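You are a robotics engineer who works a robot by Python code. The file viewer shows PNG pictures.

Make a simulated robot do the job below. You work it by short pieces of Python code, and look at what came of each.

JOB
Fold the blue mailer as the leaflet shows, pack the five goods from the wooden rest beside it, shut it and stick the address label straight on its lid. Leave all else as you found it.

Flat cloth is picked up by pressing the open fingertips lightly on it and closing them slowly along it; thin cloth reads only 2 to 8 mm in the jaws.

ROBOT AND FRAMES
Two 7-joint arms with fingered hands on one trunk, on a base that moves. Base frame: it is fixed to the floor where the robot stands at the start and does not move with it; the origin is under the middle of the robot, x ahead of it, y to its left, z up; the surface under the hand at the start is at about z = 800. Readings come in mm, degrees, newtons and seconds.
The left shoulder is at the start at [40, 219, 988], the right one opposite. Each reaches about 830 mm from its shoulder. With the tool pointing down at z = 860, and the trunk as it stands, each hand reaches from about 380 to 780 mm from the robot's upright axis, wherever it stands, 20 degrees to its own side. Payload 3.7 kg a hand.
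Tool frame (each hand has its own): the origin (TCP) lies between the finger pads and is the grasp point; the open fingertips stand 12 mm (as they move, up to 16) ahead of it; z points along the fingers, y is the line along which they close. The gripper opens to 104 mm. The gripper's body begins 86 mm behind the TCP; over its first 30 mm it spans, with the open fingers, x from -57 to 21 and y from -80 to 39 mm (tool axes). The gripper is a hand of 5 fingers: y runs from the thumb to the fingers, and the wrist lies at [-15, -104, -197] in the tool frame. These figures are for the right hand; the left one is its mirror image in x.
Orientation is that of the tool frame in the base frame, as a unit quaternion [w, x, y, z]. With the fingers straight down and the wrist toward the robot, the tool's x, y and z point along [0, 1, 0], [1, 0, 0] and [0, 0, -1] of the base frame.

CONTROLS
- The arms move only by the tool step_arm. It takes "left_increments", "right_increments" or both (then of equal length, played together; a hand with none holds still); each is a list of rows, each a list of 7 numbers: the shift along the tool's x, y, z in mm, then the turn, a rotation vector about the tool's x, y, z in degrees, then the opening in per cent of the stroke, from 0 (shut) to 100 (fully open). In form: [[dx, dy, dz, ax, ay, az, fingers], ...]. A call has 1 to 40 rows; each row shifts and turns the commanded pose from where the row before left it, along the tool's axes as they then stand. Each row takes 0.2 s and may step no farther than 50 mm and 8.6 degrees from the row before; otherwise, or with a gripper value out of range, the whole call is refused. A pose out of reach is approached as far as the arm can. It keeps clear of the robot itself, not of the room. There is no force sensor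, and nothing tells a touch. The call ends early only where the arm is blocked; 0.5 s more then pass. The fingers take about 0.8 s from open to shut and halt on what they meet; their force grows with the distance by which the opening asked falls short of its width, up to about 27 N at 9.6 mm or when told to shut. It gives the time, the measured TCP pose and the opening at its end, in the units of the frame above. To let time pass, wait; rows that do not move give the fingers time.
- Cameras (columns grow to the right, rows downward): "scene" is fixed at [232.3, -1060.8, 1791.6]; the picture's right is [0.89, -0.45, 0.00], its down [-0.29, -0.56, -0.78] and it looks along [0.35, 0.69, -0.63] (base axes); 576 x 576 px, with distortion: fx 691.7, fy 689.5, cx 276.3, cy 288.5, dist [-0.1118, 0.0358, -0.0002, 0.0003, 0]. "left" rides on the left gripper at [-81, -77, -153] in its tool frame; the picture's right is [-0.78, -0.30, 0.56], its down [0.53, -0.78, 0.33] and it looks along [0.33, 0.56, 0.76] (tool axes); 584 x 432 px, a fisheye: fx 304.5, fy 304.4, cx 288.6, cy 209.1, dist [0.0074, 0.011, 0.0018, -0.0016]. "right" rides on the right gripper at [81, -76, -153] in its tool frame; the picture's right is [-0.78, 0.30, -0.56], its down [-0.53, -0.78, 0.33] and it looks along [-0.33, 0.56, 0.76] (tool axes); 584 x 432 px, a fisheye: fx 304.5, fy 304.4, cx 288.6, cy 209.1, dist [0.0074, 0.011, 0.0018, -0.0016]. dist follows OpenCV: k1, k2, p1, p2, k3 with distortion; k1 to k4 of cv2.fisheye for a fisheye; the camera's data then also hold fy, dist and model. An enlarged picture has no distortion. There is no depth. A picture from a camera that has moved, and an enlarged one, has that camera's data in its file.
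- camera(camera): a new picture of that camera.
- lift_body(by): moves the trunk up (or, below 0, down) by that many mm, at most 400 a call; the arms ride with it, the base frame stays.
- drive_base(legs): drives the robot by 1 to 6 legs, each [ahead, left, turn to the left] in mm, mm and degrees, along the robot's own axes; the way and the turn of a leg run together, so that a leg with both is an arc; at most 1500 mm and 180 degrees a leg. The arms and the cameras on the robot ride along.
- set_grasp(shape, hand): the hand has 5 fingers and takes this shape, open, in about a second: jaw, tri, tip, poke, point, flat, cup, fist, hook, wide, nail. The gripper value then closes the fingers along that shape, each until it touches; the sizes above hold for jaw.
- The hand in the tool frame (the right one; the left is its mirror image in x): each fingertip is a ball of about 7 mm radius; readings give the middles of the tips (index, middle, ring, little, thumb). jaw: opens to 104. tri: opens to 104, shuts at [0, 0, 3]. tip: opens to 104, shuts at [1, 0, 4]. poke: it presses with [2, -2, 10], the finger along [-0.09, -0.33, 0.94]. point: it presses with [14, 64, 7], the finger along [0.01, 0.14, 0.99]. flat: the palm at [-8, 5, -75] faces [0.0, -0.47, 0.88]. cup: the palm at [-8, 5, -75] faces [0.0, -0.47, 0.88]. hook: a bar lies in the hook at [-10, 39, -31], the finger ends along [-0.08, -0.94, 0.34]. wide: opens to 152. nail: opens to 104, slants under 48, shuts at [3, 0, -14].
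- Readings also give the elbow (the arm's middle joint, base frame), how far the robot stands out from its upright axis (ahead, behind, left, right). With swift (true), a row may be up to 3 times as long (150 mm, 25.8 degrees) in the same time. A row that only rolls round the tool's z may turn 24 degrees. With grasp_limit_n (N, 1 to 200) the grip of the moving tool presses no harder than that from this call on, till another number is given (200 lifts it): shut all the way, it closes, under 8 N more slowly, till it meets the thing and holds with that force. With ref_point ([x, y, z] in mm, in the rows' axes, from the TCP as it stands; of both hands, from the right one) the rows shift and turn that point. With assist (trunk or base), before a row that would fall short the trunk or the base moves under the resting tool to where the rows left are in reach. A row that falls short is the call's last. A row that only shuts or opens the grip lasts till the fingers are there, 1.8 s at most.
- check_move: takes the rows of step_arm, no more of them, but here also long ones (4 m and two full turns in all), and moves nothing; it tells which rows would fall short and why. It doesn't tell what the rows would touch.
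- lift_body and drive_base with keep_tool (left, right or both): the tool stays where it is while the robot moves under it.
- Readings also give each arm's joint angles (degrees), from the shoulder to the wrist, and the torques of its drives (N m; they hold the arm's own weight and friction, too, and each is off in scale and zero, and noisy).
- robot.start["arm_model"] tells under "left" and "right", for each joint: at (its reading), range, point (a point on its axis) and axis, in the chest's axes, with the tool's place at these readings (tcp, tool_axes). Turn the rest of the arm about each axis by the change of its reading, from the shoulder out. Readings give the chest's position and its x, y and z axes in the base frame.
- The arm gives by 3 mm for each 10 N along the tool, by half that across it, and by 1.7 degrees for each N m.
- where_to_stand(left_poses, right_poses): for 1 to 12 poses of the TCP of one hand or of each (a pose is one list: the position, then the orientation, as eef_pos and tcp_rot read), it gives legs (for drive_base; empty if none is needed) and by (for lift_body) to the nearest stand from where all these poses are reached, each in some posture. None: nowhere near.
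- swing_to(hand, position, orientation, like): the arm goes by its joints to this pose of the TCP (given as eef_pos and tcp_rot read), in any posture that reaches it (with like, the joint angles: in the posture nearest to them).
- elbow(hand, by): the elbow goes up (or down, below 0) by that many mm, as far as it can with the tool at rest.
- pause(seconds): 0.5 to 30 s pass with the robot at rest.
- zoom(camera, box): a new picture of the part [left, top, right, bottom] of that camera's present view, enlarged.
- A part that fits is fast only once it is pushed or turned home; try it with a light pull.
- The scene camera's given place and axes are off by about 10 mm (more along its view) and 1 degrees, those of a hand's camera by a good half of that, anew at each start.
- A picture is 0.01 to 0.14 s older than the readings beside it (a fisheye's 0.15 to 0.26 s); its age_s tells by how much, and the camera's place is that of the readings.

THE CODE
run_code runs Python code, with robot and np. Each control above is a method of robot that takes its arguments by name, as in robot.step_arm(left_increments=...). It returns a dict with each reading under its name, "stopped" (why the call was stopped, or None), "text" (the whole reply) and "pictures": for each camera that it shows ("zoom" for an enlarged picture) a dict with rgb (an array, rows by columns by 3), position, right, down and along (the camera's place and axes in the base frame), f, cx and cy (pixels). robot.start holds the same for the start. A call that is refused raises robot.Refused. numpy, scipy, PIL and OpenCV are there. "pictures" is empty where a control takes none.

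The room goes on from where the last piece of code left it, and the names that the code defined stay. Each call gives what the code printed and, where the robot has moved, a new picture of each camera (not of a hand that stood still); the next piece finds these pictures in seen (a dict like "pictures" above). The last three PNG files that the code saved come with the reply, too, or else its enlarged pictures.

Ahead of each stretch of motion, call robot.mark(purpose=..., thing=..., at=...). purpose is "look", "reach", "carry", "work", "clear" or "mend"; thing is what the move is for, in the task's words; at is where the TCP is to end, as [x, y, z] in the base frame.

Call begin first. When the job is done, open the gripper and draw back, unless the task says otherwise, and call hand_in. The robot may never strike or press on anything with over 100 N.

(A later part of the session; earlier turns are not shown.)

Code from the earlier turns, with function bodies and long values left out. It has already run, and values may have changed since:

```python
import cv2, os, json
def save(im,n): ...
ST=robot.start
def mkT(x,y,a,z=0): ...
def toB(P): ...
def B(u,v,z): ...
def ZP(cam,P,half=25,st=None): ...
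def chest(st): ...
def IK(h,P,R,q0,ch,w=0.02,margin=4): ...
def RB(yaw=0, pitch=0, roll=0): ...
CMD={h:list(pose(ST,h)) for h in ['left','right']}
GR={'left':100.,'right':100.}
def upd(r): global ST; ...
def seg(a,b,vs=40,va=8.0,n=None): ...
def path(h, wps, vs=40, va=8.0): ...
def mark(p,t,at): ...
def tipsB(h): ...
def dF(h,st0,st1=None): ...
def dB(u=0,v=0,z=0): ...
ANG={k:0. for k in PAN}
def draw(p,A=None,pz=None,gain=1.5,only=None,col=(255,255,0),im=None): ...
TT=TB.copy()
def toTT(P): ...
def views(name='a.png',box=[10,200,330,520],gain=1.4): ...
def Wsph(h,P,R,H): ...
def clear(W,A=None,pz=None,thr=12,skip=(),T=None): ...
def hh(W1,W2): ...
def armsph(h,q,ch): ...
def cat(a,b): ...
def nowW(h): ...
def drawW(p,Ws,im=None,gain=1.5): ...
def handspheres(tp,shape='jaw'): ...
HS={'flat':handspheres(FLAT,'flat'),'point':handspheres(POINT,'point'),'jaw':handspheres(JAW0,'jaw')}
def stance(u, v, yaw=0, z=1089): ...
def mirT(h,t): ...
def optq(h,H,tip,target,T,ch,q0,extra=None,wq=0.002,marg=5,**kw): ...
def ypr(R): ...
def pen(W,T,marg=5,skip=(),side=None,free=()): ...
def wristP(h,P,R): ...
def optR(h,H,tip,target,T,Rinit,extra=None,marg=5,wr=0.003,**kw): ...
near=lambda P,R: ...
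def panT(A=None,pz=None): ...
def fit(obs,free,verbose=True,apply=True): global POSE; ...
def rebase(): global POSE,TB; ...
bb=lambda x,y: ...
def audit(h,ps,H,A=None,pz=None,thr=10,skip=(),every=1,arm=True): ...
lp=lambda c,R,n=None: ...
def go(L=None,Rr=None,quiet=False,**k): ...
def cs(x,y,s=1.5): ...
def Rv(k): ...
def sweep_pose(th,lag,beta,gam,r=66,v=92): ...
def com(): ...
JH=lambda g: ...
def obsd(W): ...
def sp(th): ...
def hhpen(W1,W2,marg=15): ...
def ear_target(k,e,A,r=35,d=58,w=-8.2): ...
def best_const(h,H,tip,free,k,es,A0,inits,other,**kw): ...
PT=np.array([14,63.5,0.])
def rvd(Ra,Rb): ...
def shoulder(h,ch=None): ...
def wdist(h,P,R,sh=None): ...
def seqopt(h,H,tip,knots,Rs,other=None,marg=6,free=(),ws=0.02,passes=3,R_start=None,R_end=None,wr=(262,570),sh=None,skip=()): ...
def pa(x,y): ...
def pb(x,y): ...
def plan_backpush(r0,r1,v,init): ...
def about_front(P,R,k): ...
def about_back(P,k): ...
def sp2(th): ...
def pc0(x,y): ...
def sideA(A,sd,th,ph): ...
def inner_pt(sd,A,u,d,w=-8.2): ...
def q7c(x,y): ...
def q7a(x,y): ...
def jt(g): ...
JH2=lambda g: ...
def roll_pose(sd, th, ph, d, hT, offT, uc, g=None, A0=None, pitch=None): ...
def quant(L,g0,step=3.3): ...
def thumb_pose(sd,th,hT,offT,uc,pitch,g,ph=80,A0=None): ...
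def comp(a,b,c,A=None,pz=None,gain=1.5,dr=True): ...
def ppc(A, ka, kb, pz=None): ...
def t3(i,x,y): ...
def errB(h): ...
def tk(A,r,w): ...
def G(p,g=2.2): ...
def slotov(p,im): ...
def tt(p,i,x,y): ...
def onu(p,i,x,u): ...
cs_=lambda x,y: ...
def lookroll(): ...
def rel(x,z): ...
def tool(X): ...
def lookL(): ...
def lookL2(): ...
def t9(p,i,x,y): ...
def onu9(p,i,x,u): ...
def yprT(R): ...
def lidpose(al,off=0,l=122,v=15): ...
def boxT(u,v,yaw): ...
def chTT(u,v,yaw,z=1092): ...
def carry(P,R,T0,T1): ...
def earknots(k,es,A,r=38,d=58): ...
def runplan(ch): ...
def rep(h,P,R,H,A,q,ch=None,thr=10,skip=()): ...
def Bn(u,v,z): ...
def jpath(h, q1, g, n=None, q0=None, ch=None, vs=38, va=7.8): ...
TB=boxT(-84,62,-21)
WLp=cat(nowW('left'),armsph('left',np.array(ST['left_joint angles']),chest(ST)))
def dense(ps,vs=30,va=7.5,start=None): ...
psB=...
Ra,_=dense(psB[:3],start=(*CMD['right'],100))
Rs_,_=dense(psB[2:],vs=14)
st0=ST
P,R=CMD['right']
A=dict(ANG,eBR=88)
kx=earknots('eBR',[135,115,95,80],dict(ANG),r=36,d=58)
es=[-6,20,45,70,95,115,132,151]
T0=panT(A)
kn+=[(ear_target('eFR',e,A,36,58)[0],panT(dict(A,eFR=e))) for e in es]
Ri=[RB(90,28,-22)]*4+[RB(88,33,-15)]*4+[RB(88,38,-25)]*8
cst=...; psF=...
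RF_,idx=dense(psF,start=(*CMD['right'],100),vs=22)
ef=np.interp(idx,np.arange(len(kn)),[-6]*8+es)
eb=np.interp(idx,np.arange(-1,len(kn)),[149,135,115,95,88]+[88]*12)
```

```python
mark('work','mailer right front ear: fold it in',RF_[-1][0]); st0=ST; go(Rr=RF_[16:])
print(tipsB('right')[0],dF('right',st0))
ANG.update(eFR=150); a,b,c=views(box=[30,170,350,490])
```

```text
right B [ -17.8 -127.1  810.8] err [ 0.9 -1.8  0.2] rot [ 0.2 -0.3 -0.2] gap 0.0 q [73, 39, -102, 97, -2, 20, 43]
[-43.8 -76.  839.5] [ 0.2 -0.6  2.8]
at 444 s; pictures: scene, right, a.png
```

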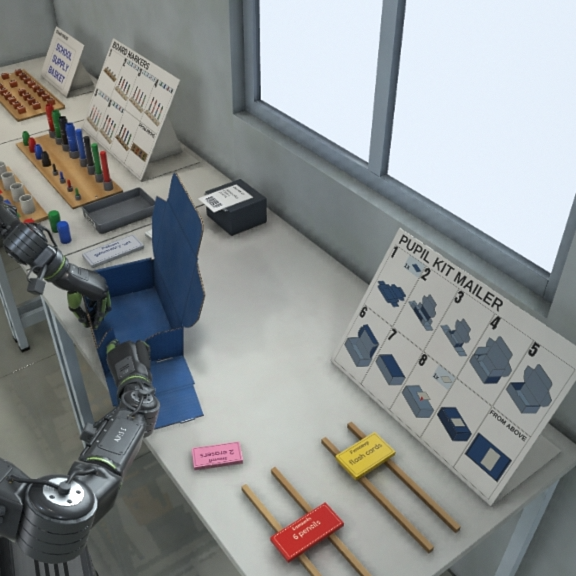

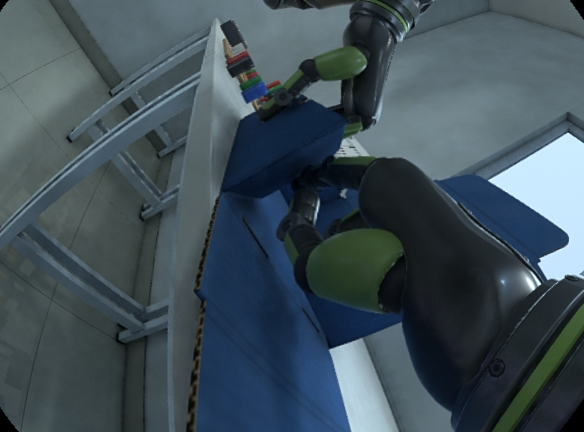

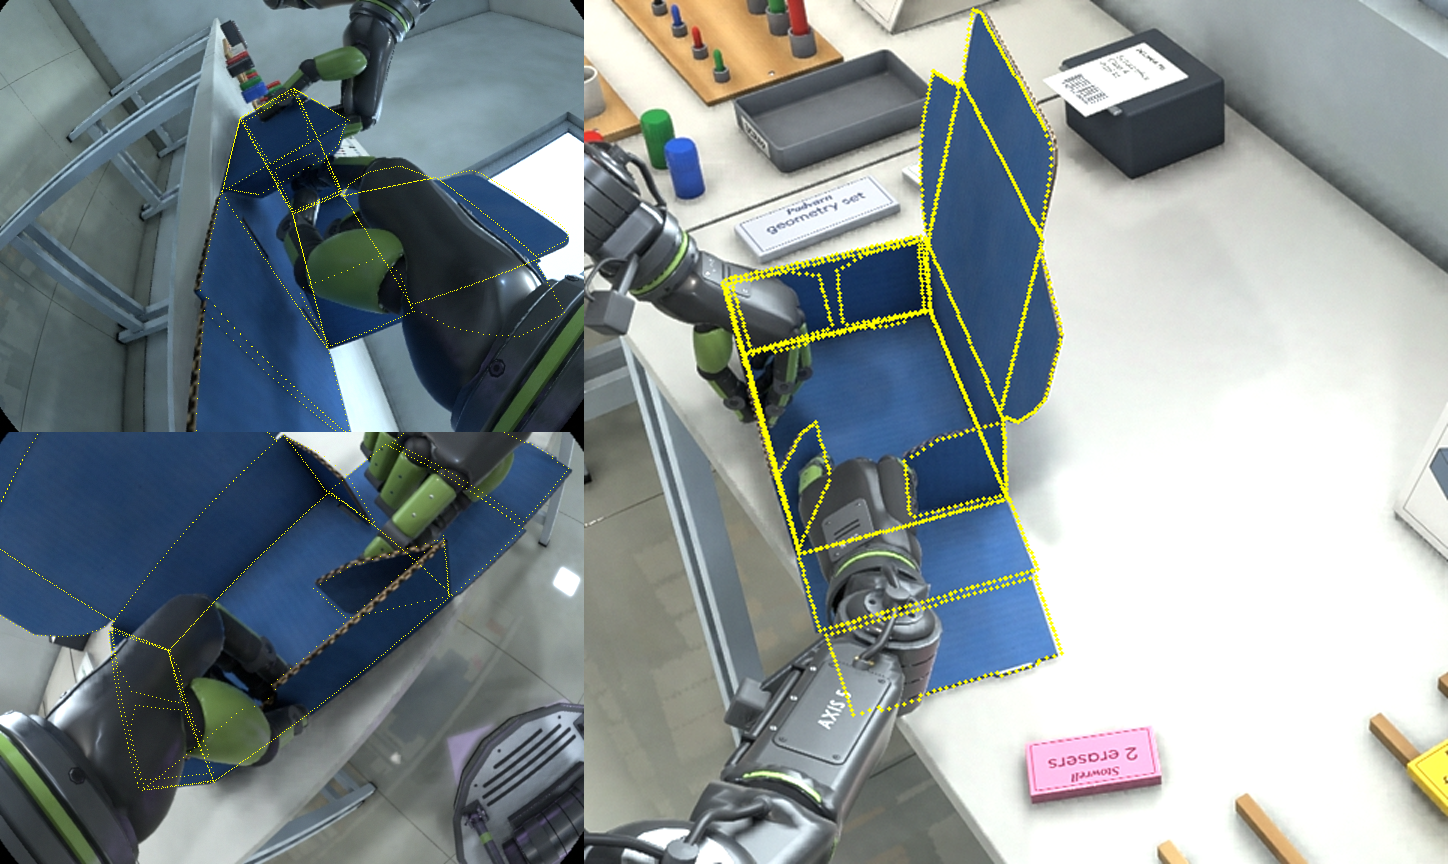

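```python
upd(robot.pause(seconds=11))
TBsave=TB.copy(); A=dict(ANG,eFR=89,eBR=89)
PL,RL=CMD['left']; piv=toB(PL); print(piv,ypr(RL))
def rotabout(T,piv,ang,du=0,dv=0): return T@mkT(piv[0]+du,piv[1]+dv,ang)@mkT(-piv[0],-piv[1],0)
T2=rotabout(TB,piv,-8.5); Ln=carry(PL,RL,TB,T2); print(wdist('left',*Ln),IK('left',*Ln,np.array(ST['left_joint angles']),chest(ST)))
kx=[(ear_target('eFR',e,A,36,58)[0],panT(dict(A,eFR=max(e,89)))) for e in (135,115,95,78)]+[(B(-30,-190,843),panT(A))]
TB=T2.copy(); T0=panT(A); print(toTT(B(0,0,800)),toTT(B(-55,-268,790)))
kx+=[(B(-85,-258,838),T0),(B(-98,-270,812),T0),(B(-96,-272,787),T0),(B(-58,-272,786),T0)]
Ri=[RB(97,37,-25)]*4+[RB(90,38,-20),RB(75,45,-15)]+[RB(65,49,-13)]*3
psU,cst=seqopt('right',HS['point'],PT,kx,Ri,other=WLp,marg=7,free=('indexT','index3','index2'),passes=3,R_start=CMD['right'][1],R_end=RB(66,52,-10),wr=(262,585),ws=0.08)
print(cst,[ypr(r) for p,r,g in psU])
RU1,_=dense(psU[:5],start=(*CMD['right'],100),vs=22); RU2,_=dense(psU[4:],vs=26)
audit('right',RU2,HS['point'],A=A,thr=10)
TB=TBsave.copy(); audit('right',RU1,HS['point'],A=A,thr=7,skip=('eFR',))
```

```text
[-81.2   3.2 838. ] [-8, -5, 0]
278.16112004608897 (array([ 53.2,  53.9, -59.6, 133.7,  47.9, -85.2,  54.5]), 0.0029062934767567815)
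[-83.8  64.5 800. ] [-238.3 -161.3  790. ]
[0.0, 0.0, 0.0, 0.0, 0.0, 0.0, 0.0, 0.0, 0.0] [[97, 37, -25], [95, 37, -24], [93, 37, -23], [90, 37, -22], [84, 38, -20], [78, 42, -18], [73, 45, -16], [70, 48, -14], [68, 50, -12]]
0 ik 0 [65, 61, -97, 107, 4, 22, 39] [('iR', 'thumb1', 7.1)]
1 ik 0 [61, 65, -95, 110, 5, 22, 35] [('iR', 'thumb2', 9.4)]
2 ik 0 [57, 69, -93, 113, 8, 23, 31] []
3 ik 0 [53, 73, -91, 116, 11, 24, 26] []
4 ik 0 [48, 77, -89, 118, 15, 26, 21] []
5 ik 0 [42, 77, -87, 117, 22, 28, 12] []
6 ik 0 [37, 77, -86, 116, 28, 30, 5] []
7 ik 0 [34, 75, -86, 114, 31, 33, 0] []
8 ik 0 [31, 73, -85, 111, 34, 35, -3] []
9 ik 0 [32, 71, -85, 108, 34, 36, 0] [('iR', 'index2', 4.8)]
10 ik 0 [34, 69, -85, 104, 34, 37, 2] [('iR', 'index2', 2.3)]
0 ik 0 [74, 39, -103, 95, -2, 22, 44] []
1 ik 0 [74, 41, -102, 94, -2, 24, 44] []
2 ik 0 [73, 44, -102, 95, -1, 24, 44] []
3 ik 0 [73, 48, -102, 99, 0, 22, 44] []
4 ik 0 [72, 51, -101, 100, 0, 22, 44] []
5 ik 0 [70, 54, -100, 102, 1, 22, 43] []
6 ik 0 [69, 57, -99, 103, 2, 22, 42] []
at 455 s; pictures: scene
```

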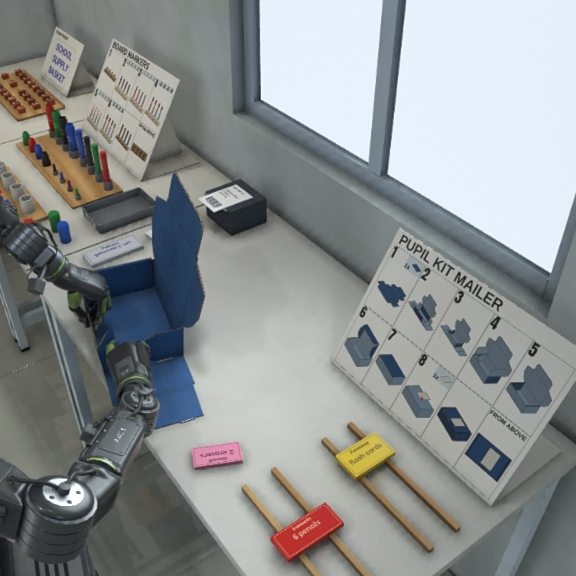

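```python
mark('reach','mailer right side wall',RU2[4][0])
Lh=[(PL,RL,0)]*len(RU1)+seg((PL,RL,0),(*Ln,0),n=4)
go(L=Lh,Rr=RU1+RU2[:5])
TB=T2.copy(); ANG.update(eFR=89,eBR=89); a,b,c=views(box=[30,170,350,490])
```

```text
left B [-80.    2.1 840.1] err [ 1.2 -1.1  2.1] rot [ 0.  -0.4  0.4] gap 0.6 q [53, 54, -59, 134, 48, -86, 55]
right B [-114.  -308.5  802. ] err [ 1.2 -0.7  0.3] rot [ 0.1 -0.3 -0.1] gap 0.0 q [46, 77, -86, 118, 14, 26, 22]
at 459 s; pictures: scene, right, left, a.png
```

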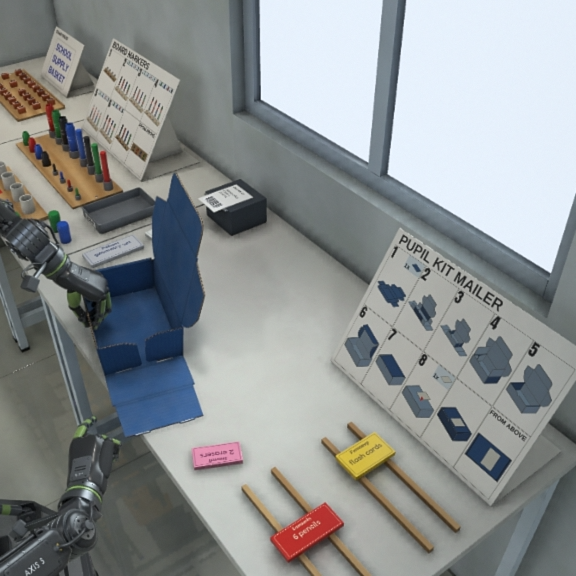

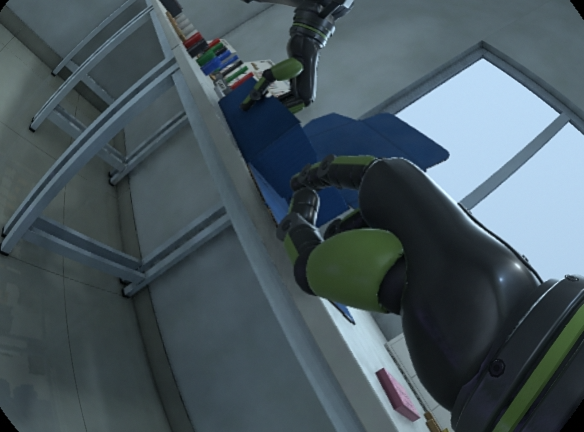

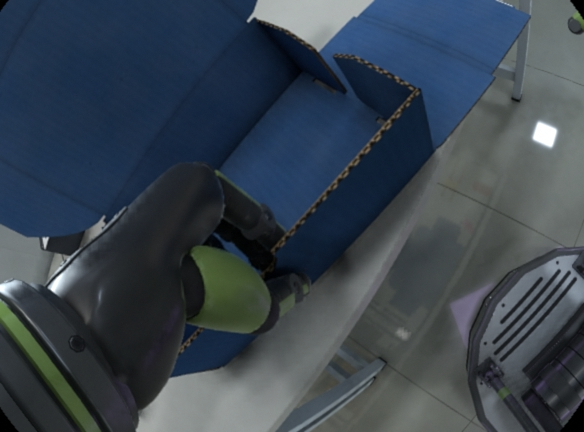

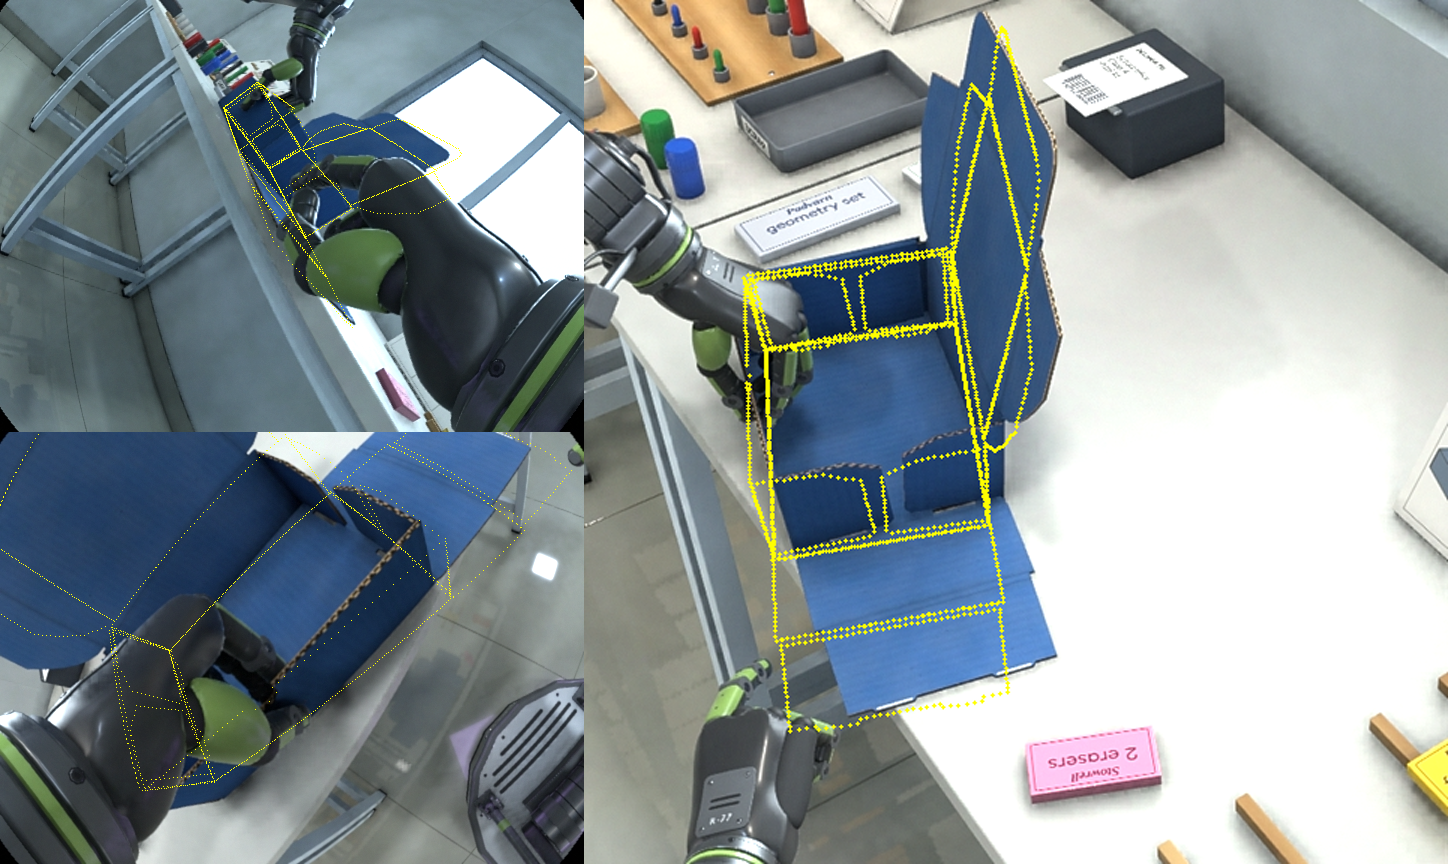

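```python
dT=TT[:3,:3]@np.array([-14,-6,0.]); Tw=T2.copy(); Tw[:3,3]+=dT
TB=Tw; print(clear(nowW('right'),thr=15)); TB=TBsave.copy()
PL,RL=CMD['left']; P1=PL+[0,0,4]; P2=P1+dT; print(wdist('left',P2,RL))
```

```text
[]
268.0100560043024
at 459 s; pictures: none, as the robot has not moved
```

```python
P3=P2+[0,0,-7]
mark('carry','mailer: right flap over the table edge',P3)
go(L=path('left',[(P1,RL,0,1),(P2,RL,0,3),(P2,RL,0,1),(P3,RL,0,1)]))
TB=Tw.copy(); a,b,c=views(box=[30,170,350,490])
s1=ZP('scene',B(0,120,850),45); s2=ZP('scene',B(10,-190,810),60); s3=ZP('left',B(0,-150,830),110)
save(np.hstack([cv2.resize(G(x,1.8),(640,640)) for x in (s1,s2,s3)]),'b.png')
```

```text
left B [-93.1  -8.3 839.7] err [ 0.2 -2.2  4.7] rot [-0.  -0.5  0.2] gap 0.6 q [53, 52, -60, 136, 46, -88, 57]
at 461 s; pictures: scene, left, a.png, b.png
```

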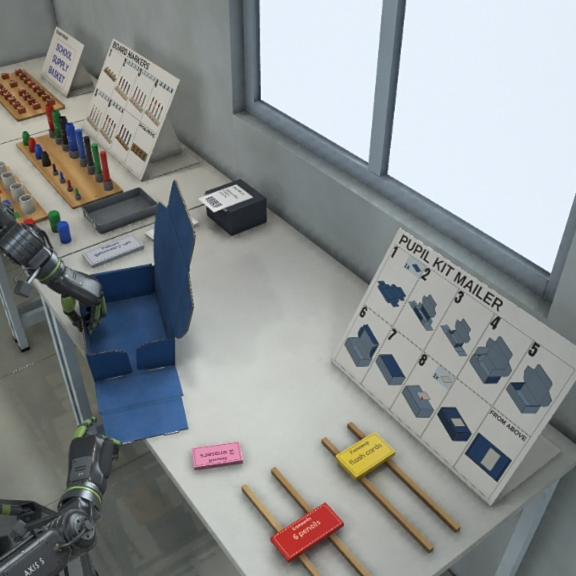

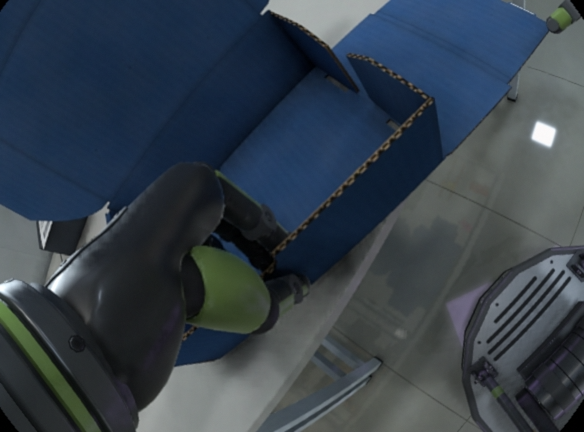

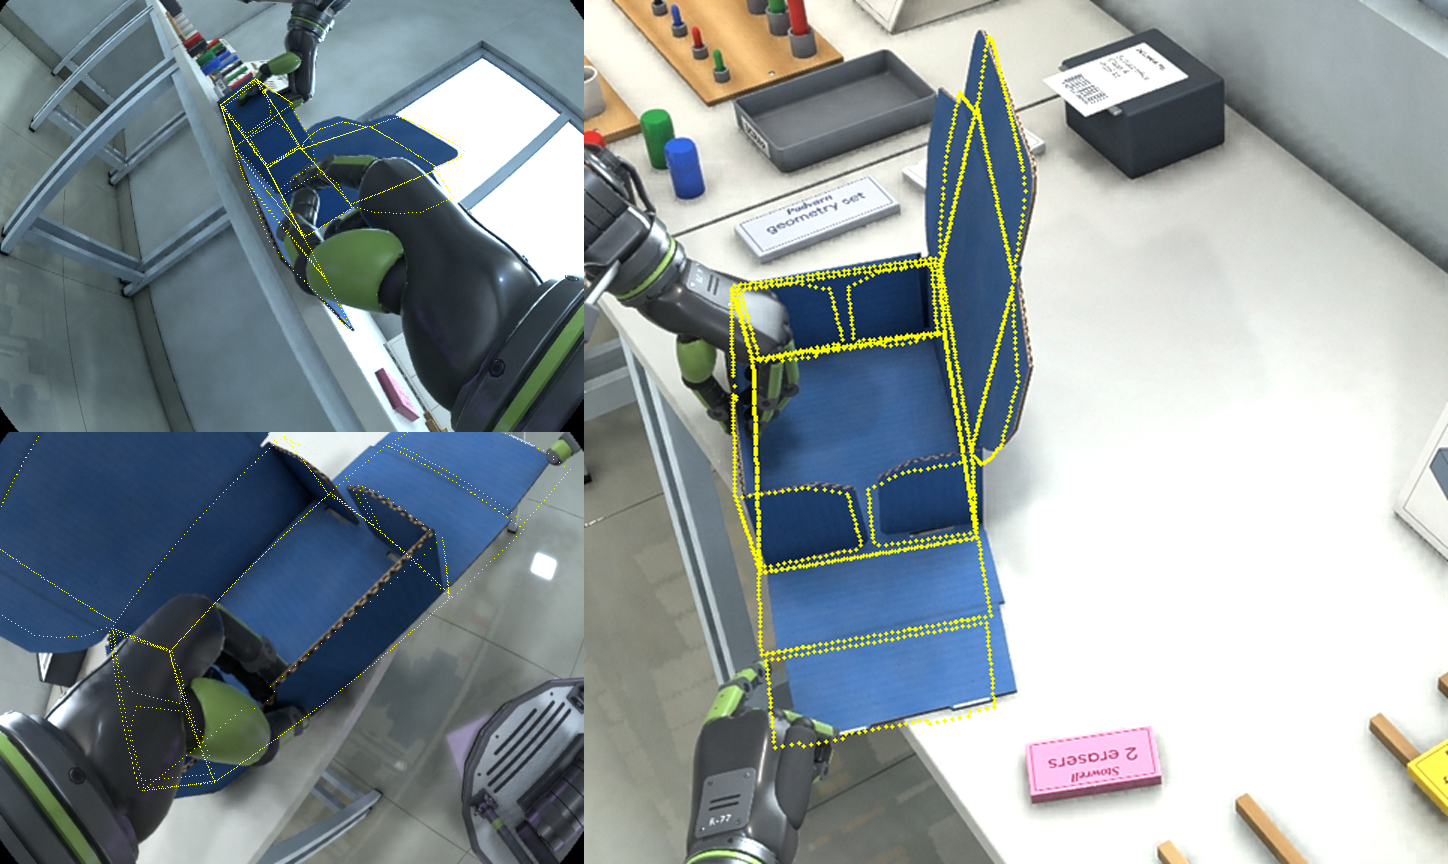

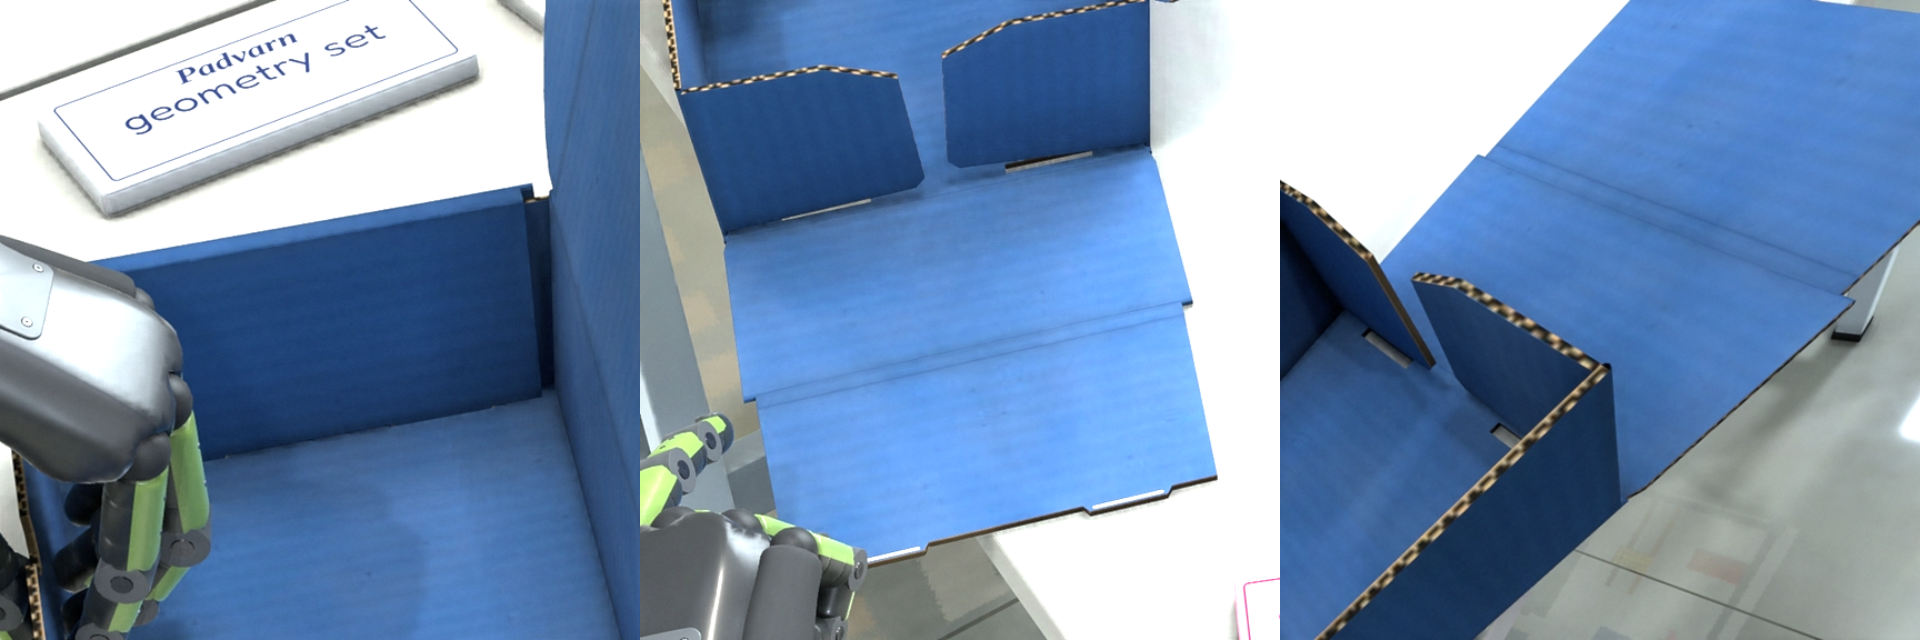

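```python
obs=[(s1,tt(s1,0,541,396),'floor',(73.6,115.3,2)),(s1,tt(s1,0,531,184),'sL',(77,202.5,-1)),(s1,tt(s1,0,551,194),'back',(157,120.5,0)),
(s2,tt(s2,1,1216,476),'iR',(73.6,-285.5,1)),(s2,tt(s2,1,744,401),'oR',(-80.5,-202.5,1)),(s2,tt(s2,1,1191,301),'oR',(80.5,-202.5,1)),
(s3,tt(s3,2,1479,155),'oR',(80.5,-202.5,1)),(s3,tt(s3,2,1855,297),'oR',(-80.5,-202.5,1)),(a,[353,329],'iR',(73.6,-285.5,1)),
(s2,tt(s2,1,944,54),'eBR',(140,-196,0)),(s2,tt(s2,1,897,76),'eFR',(-140,-196,0)),(s2,tt(s2,1,679,91),'front',(-158,-120.5,0)),(s3,tt(s3,2,1415,275),'eFR',(-140,-196,0)),(s3,tt(s3,2,1606,368),'front',(-158,-120.5,0)),(s3,tt(s3,2,1369,256),'eBR',(140,-196,0)),
(c,cs_(940,89),'fL',(282.5,182,0))]
A_,pz_=fit(obs,['u','v','yaw','eBR','eFR','front','back','lid'],apply=True); rebase()
print(toTT(B(0,0,800)),yprT(RB()),toTT(B(-73,-285,800)),tipsB('right')[0],ypr(CMD['right'][1]))
WLp=cat(nowW('left'),armsph('left',np.array(ST['left_joint angles']),chest(ST)))
A1=dict(ANG); T0=panT(A1)
tp=[(0,0),(8,6),(18,15),(30,27),(42,40),(53,54),(63,68)]
kn=[(B(-103,-272,788),T0),(B(-62,-272,785),T0)]+[(inner_pt('R',sideA(A1,'R',th,ph),-52+14*min(1,th/40),60),panT(sideA(A1,'R',th,ph))) for th,ph in tp]
Ri=[RB(68,50,-12)]*3+[RB(68+22*th/63,52,-12+12*th/63) for th,ph in tp[1:]]
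psL,cst=seqopt('right',HS['point'],PT,kn,Ri,other=WLp,marg=7,free=('indexT','index3','index2'),passes=3,R_start=CMD['right'][1],R_end=RB(90,52,0),wr=(262,585),ws=0.08)
print(cst,[ypr(r) for p,r,g in psL])
RL_,idx=dense(psL,start=(*CMD['right'],100),vs=20); th_=np.interp(idx,np.arange(len(kn)),[0,0]+[x[0] for x in tp]); ph_=np.interp(idx,np.arange(len(kn)),[0,0]+[x[1] for x in tp])
audit('right',RL_,HS['point'],A=[sideA(A1,'R',x,y) for x,y in zip(th_,ph_)],thr=9)
```

```text
{'u': -1.9, 'v': 3.9, 'yaw': 3.8, 'eBR': 92.1, 'eFR': 89.4, 'front': 87.1, 'back': 84.9, 'lid': -9.7} res [0.5 3.  1.  0.5 0.8 0.4 0.9 0.7 2.2 0.8 0.4 0.9 0.4 1.8 0.5 2.1]
[-98.1  62.8 800. ] [-19, 0, 0] [-259.8 -182.9  800. ] [ -88.  -248.6  838.2] [74, 42, -18]
[0.0, 0.0, 3.8, 0.0, 0.0, 0.0, 0.0, 0.0, 0.0] [[71, 49, -15], [70, 56, -13], [69, 64, -11], [72, 59, -10], [75, 56, -9], [78, 54, -6], [82, 53, -5], [85, 52, -3], [88, 52, -1]]
0 ik 0 [42, 76, -86, 115, 17, 29, 17] []
1 ik 0 [39, 75, -86, 112, 19, 33, 14] []
2 ik 0 [37, 74, -86, 109, 21, 37, 11] []
3 ik 0 [34, 72, -86, 105, 22, 41, 9] []
4 ik 0 [35, 70, -86, 101, 22, 44, 10] []
5 ik 0 [35, 67, -85, 97, 22, 47, 12] [('iR', 'index2', 5.1)]
6 ik 0 [36, 64, -85, 92, 23, 51, 13] [('iR', 'index2', 5.1)]
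7 ik 0 [35, 61, -85, 89, 23, 55, 14] [('iR', 'index2', 1.9)]
8 ik 0 [34, 58, -84, 85, 24, 60, 14] [('iR', 'index2', -1.1)]
9 ik 0 [37, 61, -85, 88, 23, 57, 17] [('iR', 'index2', 0.2)]
10 ik 0 [40, 63, -85, 92, 21, 53, 21] [('iR', 'indexT', 0.6)]
11 ik 0 [43, 65, -86, 95, 20, 51, 25] [('iR', 'indexT', 0.5)]
12 ik 0 [47, 66, -87, 98, 17, 48, 30] [('iR', 'indexT', 0.7)]
13 ik 0 [49, 67, -87, 100, 16, 46, 33] [('iR', 'indexT', 0.5)]
14 ik 0 [52, 67, -88, 101, 14, 44, 37] [('iR', 'indexT', 0.3)]
15 ik 0 [55, 67, -89, 103, 13, 43, 41] [('iR', 'indexT', 0.7)]
16 ik 0 [57, 66, -89, 103, 11, 41, 44] [('iR', 'indexT', 0.4)]
17 ik 0 [60, 64, -90, 104, 10, 40, 47] [('iR', 'indexT', 0.2)]
18 ik 0 [62, 63, -91, 105, 9, 39, 51] [('iR', 'indexT', 0.6)]
19 ik 0 [64, 61, -92, 105, 8, 38, 53] [('iR', 'indexT', 0.2)]
20 ik 0 [65, 59, -92, 104, 8, 37, 54] [('iR', 'indexT', -0.0)]
21 ik 0 [67, 57, -93, 104, 7, 36, 56] [('iR', 'indexT', 0.4)]
22 ik 0 [68, 54, -94, 103, 7, 35, 57] [('iR', 'indexT', -0.2)]
23 ik 0 [69, 51, -94, 101, 7, 34, 59] [('iR', 'indexT', 0.2)]
at 461 s; pictures: none, as the robot has not moved
```

```python
Ri=[RB(71,49,-15),RB(70,53,-13),RB(70,54,-12)]+[RB(70+20*th/63,54-2*th/63,-12+12*th/63) for th,ph in tp[1:]]
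kn[1]=(B(-62,-272,783),T0)
kn=kn[:2]+[(inner_pt('R',sideA(A1,'R',th,ph),-54+16*min(1,th/50),60),None) for th,ph in tp]
psL=[(k[0]-R@PT,R,100) for k,R in zip(kn,Ri)]
RL_,idx=dense(psL,start=(*CMD['right'],100),vs=22); th_=np.interp(idx,np.arange(len(kn)),[0,0]+[x[0] for x in tp]); ph_=np.interp(idx,np.arange(len(kn)),[0,0]+[x[1] for x in tp])
audit('right',RL_,HS['point'],A=[sideA(A1,'R',x,y) for x,y in zip(th_,ph_)],thr=9,every=2)
Pe,Re,_=RL_[-1]; Ae=sideA(A1,'R',63,68)
for g in (0,30,60,100): print(g,clear(Wsph('right',Pe,Re,JH(g)),Ae,thr=9))
UC=-26; q=np.array([69,51,-94,101,7,34,59.])
RP=[(70,72,58,42,22),(78,78,56,45,4),(86,84,55,45,-1),(90,92,54,44,-1.5),(90,108,54,42,-1.5),(90,125,54,40,-1.5),(90,142,54,35,-1.5),(90,158,53,31,-1.5)]
PR=[]
for th,ph,d,hT,off in RP:
    P,R,g,A=roll_pose('R',th,ph,d,hT,off,UC,A0=A1); PR.append((P,R,g,A)); print(th,ph,round(g),end=' '); q=rep('right',P,R,JH2(g),A,q,thr=6); print('     ',[(k,ppc(A,'iR',k)) for k in ('eFR','eBR','front','back','lid','fR','floor')])
```

```text
0 ik 0 [41, 75, -86, 114, 18, 30, 16] []
2 ik 0 [34, 72, -86, 106, 23, 41, 8] []
4 ik 0 [37, 65, -86, 95, 22, 47, 14] [('iR', 'index2', 6.2)]
6 ik 0 [40, 66, -86, 96, 21, 47, 20] [('iR', 'index2', -2.2)]
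8 ik 0 [46, 68, -87, 99, 17, 46, 28] [('iR', 'indexT', 0.5)]
10 ik 0 [53, 68, -89, 102, 13, 44, 38] [('iR', 'indexT', 0.4)]
12 ik 0 [59, 66, -90, 103, 10, 42, 46] [('iR', 'indexT', 0.4)]
14 ik 0 [63, 63, -92, 104, 8, 40, 52] [('iR', 'indexT', 0.6)]
16 ik 0 [67, 57, -93, 103, 7, 38, 58] [('iR', 'indexT', 0.4)]
18 ik 0 [69, 50, -95, 99, 6, 37, 61] [('iR', 'indexT', 0.2)]
0 [('oR', 'thumbT', -0.4), ('sR', 'indexT', -4.0), ('iR', 'middleT', -6.8)]
30 [('iR', 'middleT', -5.9)]
60 [('iR', 'middleT', -5.1)]
100 [('iR', 'middleT', -4.0)]
70 72 91 [90, 58, 0] 0 [63, 46, -90, 97, 10, 38, 55] 433 [('iR', 'middleT', -0.0)] 78.8
      [('eFR', 18.5), ('eBR', 18.6), ('front', 17.9), ('back', 19.4), ('lid', 16.3), ('fR', 11.3), ('floor', 82.1)]
78 78 73 [90, 52, 0] 0 [70, 44, -95, 100, 8, 31, 60] 424 [('oR', 'thumb2', 4.3), ('iR', 'middleT', -0.0)] 61.0
      [('eFR', 10.7), ('eBR', 10.8), ('front', 10.7), ('back', 12.7), ('lid', 12.1), ('fR', 9.9), ('floor', 81.9)]
86 84 66 [90, 43, 0] 0 [81, 41, -104, 102, 5, 23, 68] 416 [('eFR', 'thumb2', 5.0), ('oR', 'thumb2', -0.8), ('iR', 'middleT', -0.0)] 46.8
      [('eFR', 6.2), ('eBR', 6.2), ('front', 6.9), ('back', 9.5), ('lid', 9.7), ('fR', 8.9), ('floor', 81.8)]
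90 92 62 [90, 35, 0] 0 [91, 37, -113, 103, 4, 19, 75] 412 [('eFR', 'thumb2', 0.6), ('oR', 'thumb2', -1.7), ('iR', 'indexT', -0.0)] 41.6
      [('eFR', 5.3), ('eBR', 4.4), ('front', 6.2), ('back', 8.9), ('lid', 8.8), ('fR', 8.6), ('floor', 78.6)]
90 108 56 [90, 26, 0] 0 [101, 31, -123, 103, 4, 16, 81] 411 [('eFR', 'thumb2', -0.3), ('oR', 'thumb2', -2.5), ('iR', 'indexT', -0.1)] 44.3
      [('eFR', 4.8), ('eBR', 3.7), ('front', 5.0), ('back', 8.1), ('lid', 8.1), ('fR', 8.3), ('floor', 55.9)]
90 125 47 [90, 16, 0] 0 [111, 22, -132, 102, 5, 15, 89] 414 [('eFR', 'thumb2', -1.1), ('oR', 'thumb2', -3.3), ('iR', 'indexT', -0.2)] 50.2
      [('eFR', 4.2), ('eBR', 3.0), ('front', 4.7), ('back', 7.3), ('lid', 7.8), ('fR', 8.4), ('floor', 34.0)]
90 142 36 [90, 9, 0] 0 [115, 16, -138, 101, 6, 15, 93] 419 [('eFR', 'thumb2', -1.5), ('oR', 'thumb2', -3.7), ('iR', 'indexT', -0.2)] 53.8
      [('eFR', 3.3), ('eBR', 2.3), ('front', 4.6), ('back', 5.7), ('lid', 7.9), ('fR', 8.4), ('floor', 16.0)]
90 158 24 [90, 5, 0] 0 [118, 12, -141, 100, 6, 16, 96] 422 [('eFR', 'thumb2', -1.6), ('oR', 'thumb2', -3.8), ('iR', 'indexT', -0.2)] 56.6
      [('eFR', 2.5), ('eBR', 1.6), ('front', 4.3), ('back', 4.7), ('lid', 8.3), ('fR', 8.4), ('floor', 4.0)]
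at 461 s; pictures: none, as the robot has not moved
```

```python
k=int(np.searchsorted(idx,1.001)); mark('reach','mailer right side wall',RL_[k-1][0]); go(Rr=RL_[:k],quiet=True)
mark('work','mailer right side wall: raise it',RL_[-1][0]); go(Rr=RL_[k:])
ANG.update(sideA(ANG,'R',63,68)); a,b,c=views(box=[30,170,350,490])
```

```text
right B [ -22.9 -167.7  879.3] err [ 1.1 -3.3  0.8] rot [-0.1  0.  -0.1] gap 0.0 q [70, 50, -96, 100, 7, 37, 60]
at 465 s; pictures: scene, right, a.png
```

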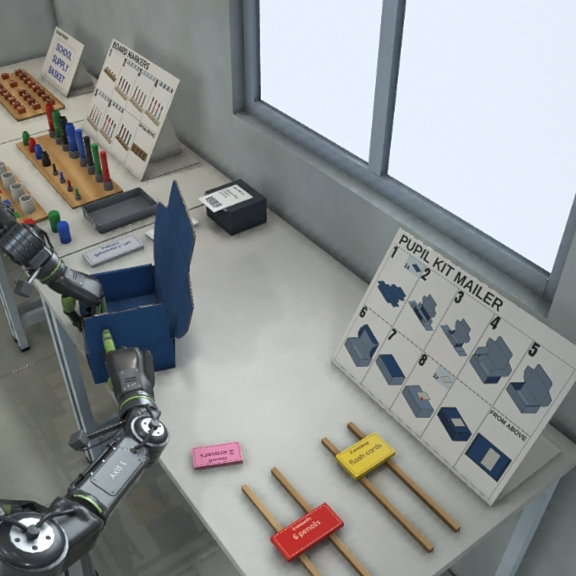

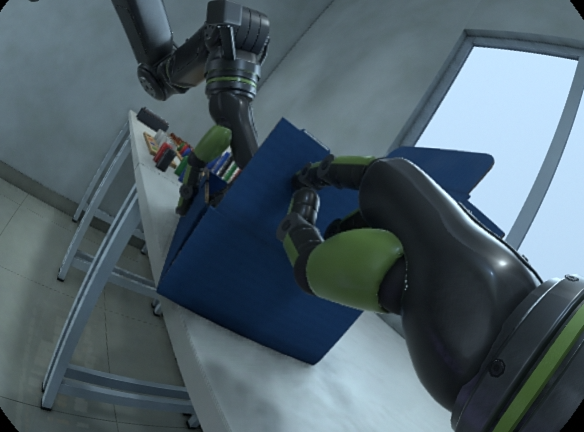

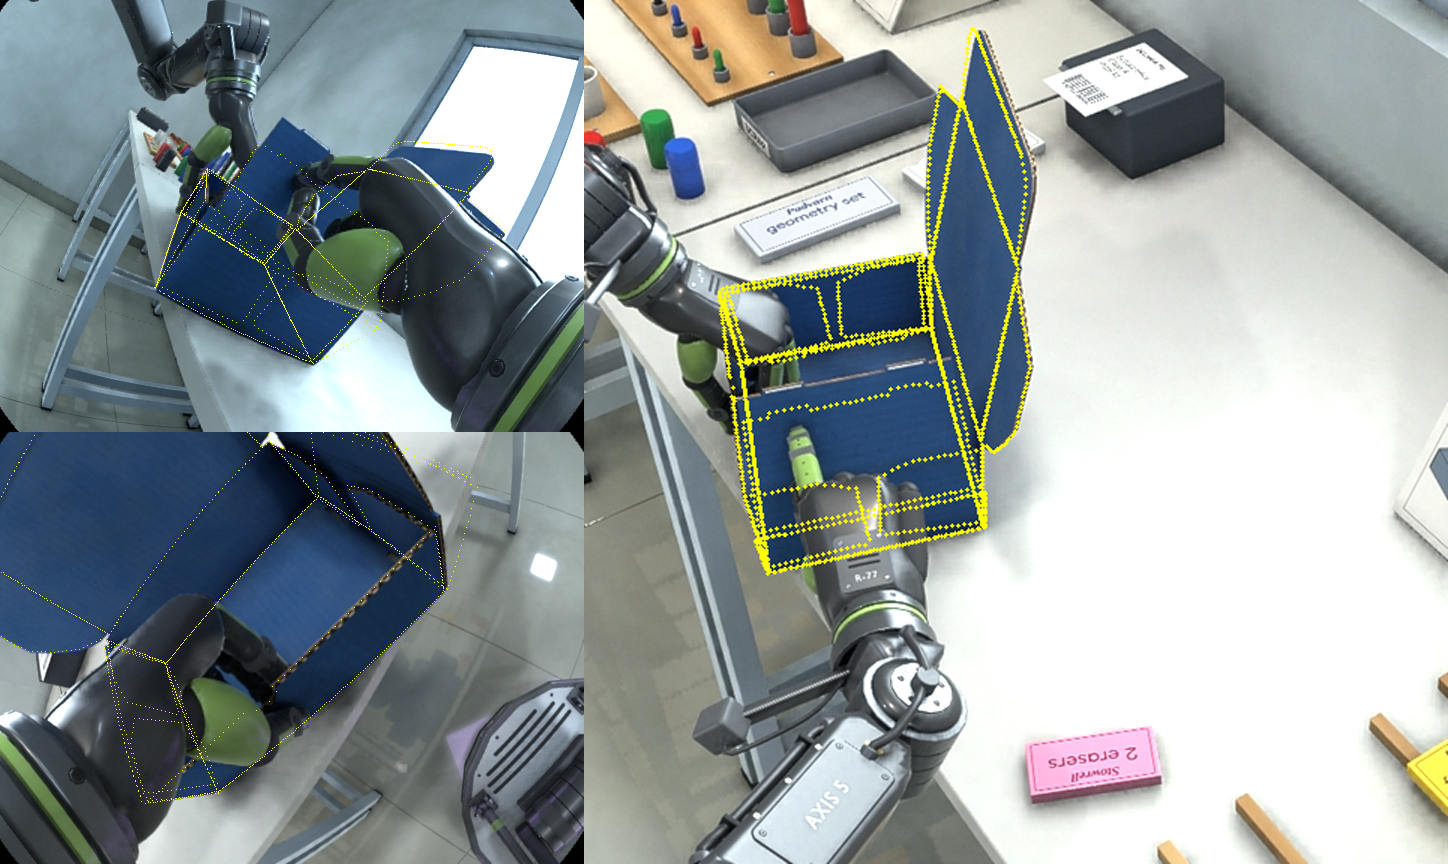

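```python
obs=[(a,[211,205],'oR',(-80.5,-202.5,0)),(a,[283,118],'iR',(-73.6,-285.5,0)),(c,cs_(950,357),'iR',(73.6,-285.5,0)),(c,cs_(745,397),'iR',(-73.6,-285.5,0)),(a,[314,363],'oR',(80.5,-123.3,0)),(a,[157,290],'oR',(-80.5,-123.3,0)),(b,[437,516-432],'oR',(-80.5,-202.5,0))]
A_,pz_=fit(obs,['oR','tR','u','v','yaw'],apply=False)
q2=ZP('right',B(-78,-128,880),20); q3=ZP('left',B(-78,-125,880),26)
save(np.hstack([cv2.resize(draw(x,A_,pz_,gain=2.3,only=['oR','sR','iR']),(900,900),interpolation=cv2.INTER_CUBIC) for x in (q2,q3)]),'b.png')
```

```text
{'oR': 87.5, 'tR': 13.4, 'u': 1.5, 'v': 0.1, 'yaw': 0.4} res [0.4 1.8 2.6 3.3 0.2 0.7 2.3]
at 465 s; pictures: b.png
```

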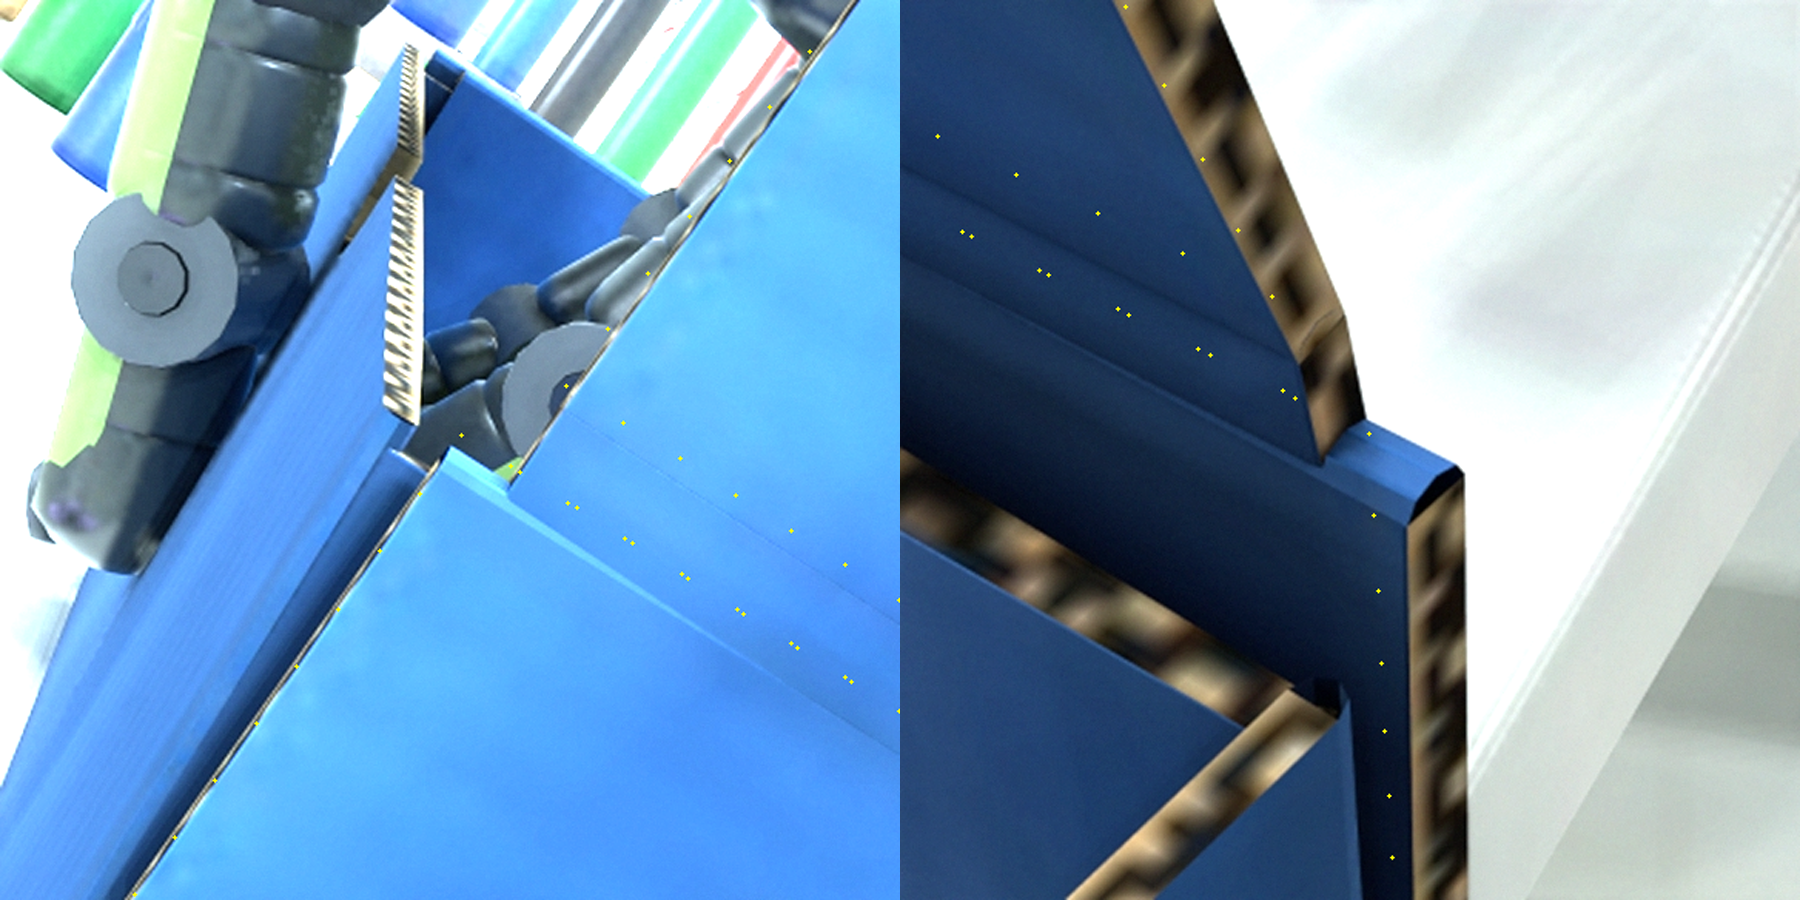

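```python
ANG.update(A_); POSE=pz_; rebase(); A1=dict(ANG); WLp=cat(nowW('left'),armsph('left',np.array(ST['left_joint angles']),chest(ST)))
Pe,Re=CMD['right']
for g in (0,30,60,100): print(g,clear(Wsph('right',Pe,Re,JH(g)),A1,thr=9))
q=np.array(ST['right_joint angles'])
RP=[(90,32,50,48,22,54),(90,52,52,48,10,50),(90,72,54,46,2,None),(90,92,54,44,-1,None),(90,108,54,42,-1.5,None),(90,125,54,40,-1.5,None),(90,142,54,35,-1.5,None),(90,156,53,31,-1.5,None)]
PR=[]
for th,ph,d,hT,off,pit in RP:
    P,R,g,A=roll_pose('R',th,ph,d,hT,off,UC,A0=A1,pitch=pit); PR.append((P,R,g,A)); print(th,ph,round(g),end=' '); q=rep('right',P,R,JH2(g),A,q,thr=6)
```

```text
0 []
30 []
60 [('iR', 'middleT', 6.9)]
100 [('iR', 'middleT', -2.5)]
90 32 80 [90, 54, 0] 0 [70, 47, -94, 100, 8, 34, 60] 423 [('iR', 'middleT', -0.0)] 74.0
90 52 76 [90, 50, 0] 0 [74, 44, -97, 101, 7, 30, 63] 420 [('iR', 'middleT', -0.0)] 56.9
90 72 71 [90, 45, 0] 0 [79, 41, -102, 101, 5, 25, 67] 419 [('eFR', 'thumbT', 5.1), ('oR', 'thumbT', 2.8), ('iR', 'middleT', -0.0)] 45.0
90 92 63 [90, 35, 0] 0 [91, 37, -113, 102, 3, 20, 75] 414 [('eFR', 'thumb2', 1.1), ('oR', 'thumb2', -1.2), ('iR', 'indexT', -0.0)] 42.2
90 108 56 [90, 26, 0] 0 [101, 31, -123, 103, 3, 17, 82] 413 [('eFR', 'thumb2', -0.3), ('oR', 'thumb2', -2.5), ('iR', 'indexT', -0.1)] 44.9
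90 125 47 [90, 16, 0] 0 [110, 23, -132, 102, 4, 16, 89] 416 [('eFR', 'thumb2', -1.1), ('oR', 'thumb2', -3.3), ('iR', 'indexT', -0.2)] 50.8
90 142 36 [90, 9, 0] 0 [115, 16, -137, 101, 5, 16, 94] 420 [('eFR', 'thumb2', -1.5), ('oR', 'thumb2', -3.7), ('iR', 'indexT', -0.2)] 54.3
90 156 26 [90, 6, 0] 0 [117, 13, -140, 100, 5, 16, 96] 422 [('eFR', 'thumb2', -1.5), ('oR', 'thumb2', -3.7), ('iR', 'indexT', -0.2)] 58.1
at 465 s; pictures: none, as the robot has not moved
```

```python
upd(robot.set_grasp(shape='jaw',hand='right')); GR['right']=100
Rr2=quant(dense([x[:3] for x in PR[:6]],start=(*CMD['right'],100),vs=12,va=5)[0],100); print(len(Rr2))
mark('work','mailer right inner wall: roll it over',Rr2[-1][0]); st0=ST; go(Rr=Rr2)
print(dF('right',st0),tipsB('right'))
ANG.update(sideA(ANG,'R',90,125)); a,b,c=views(box=[30,170,350,490])
def lookR():
    q2=ZP('right',B(-78,-120,878),22); q3=ZP('left',B(-60,-110,865),60)
    save(np.hstack([cv2.resize(G(x,2.3),(900,900),interpolation=cv2.INTER_CUBIC) for x in (q2,q3)]),'b.png'); return q2,q3
q2,q3=lookR()
```

```text
14
right B [ -26.1 -102.   861. ] err [-0.1 -0.6  3. ] rot [ 0.3 -0.1 -0.2] gap 46.1 q [110, 24, -131, 102, 1, 16, 92]
[ 5.3  2.7 -5.5] [[ -31.9  -70.8  865.7]
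 [ -14.9  -69.6  866.3]
 [   0.5  -75.6  868.6]
 [  17.2  -77.8  881.1]
 [ -26.1 -128.   849.9]]
at 470 s; pictures: scene, right, a.png, b.png
```

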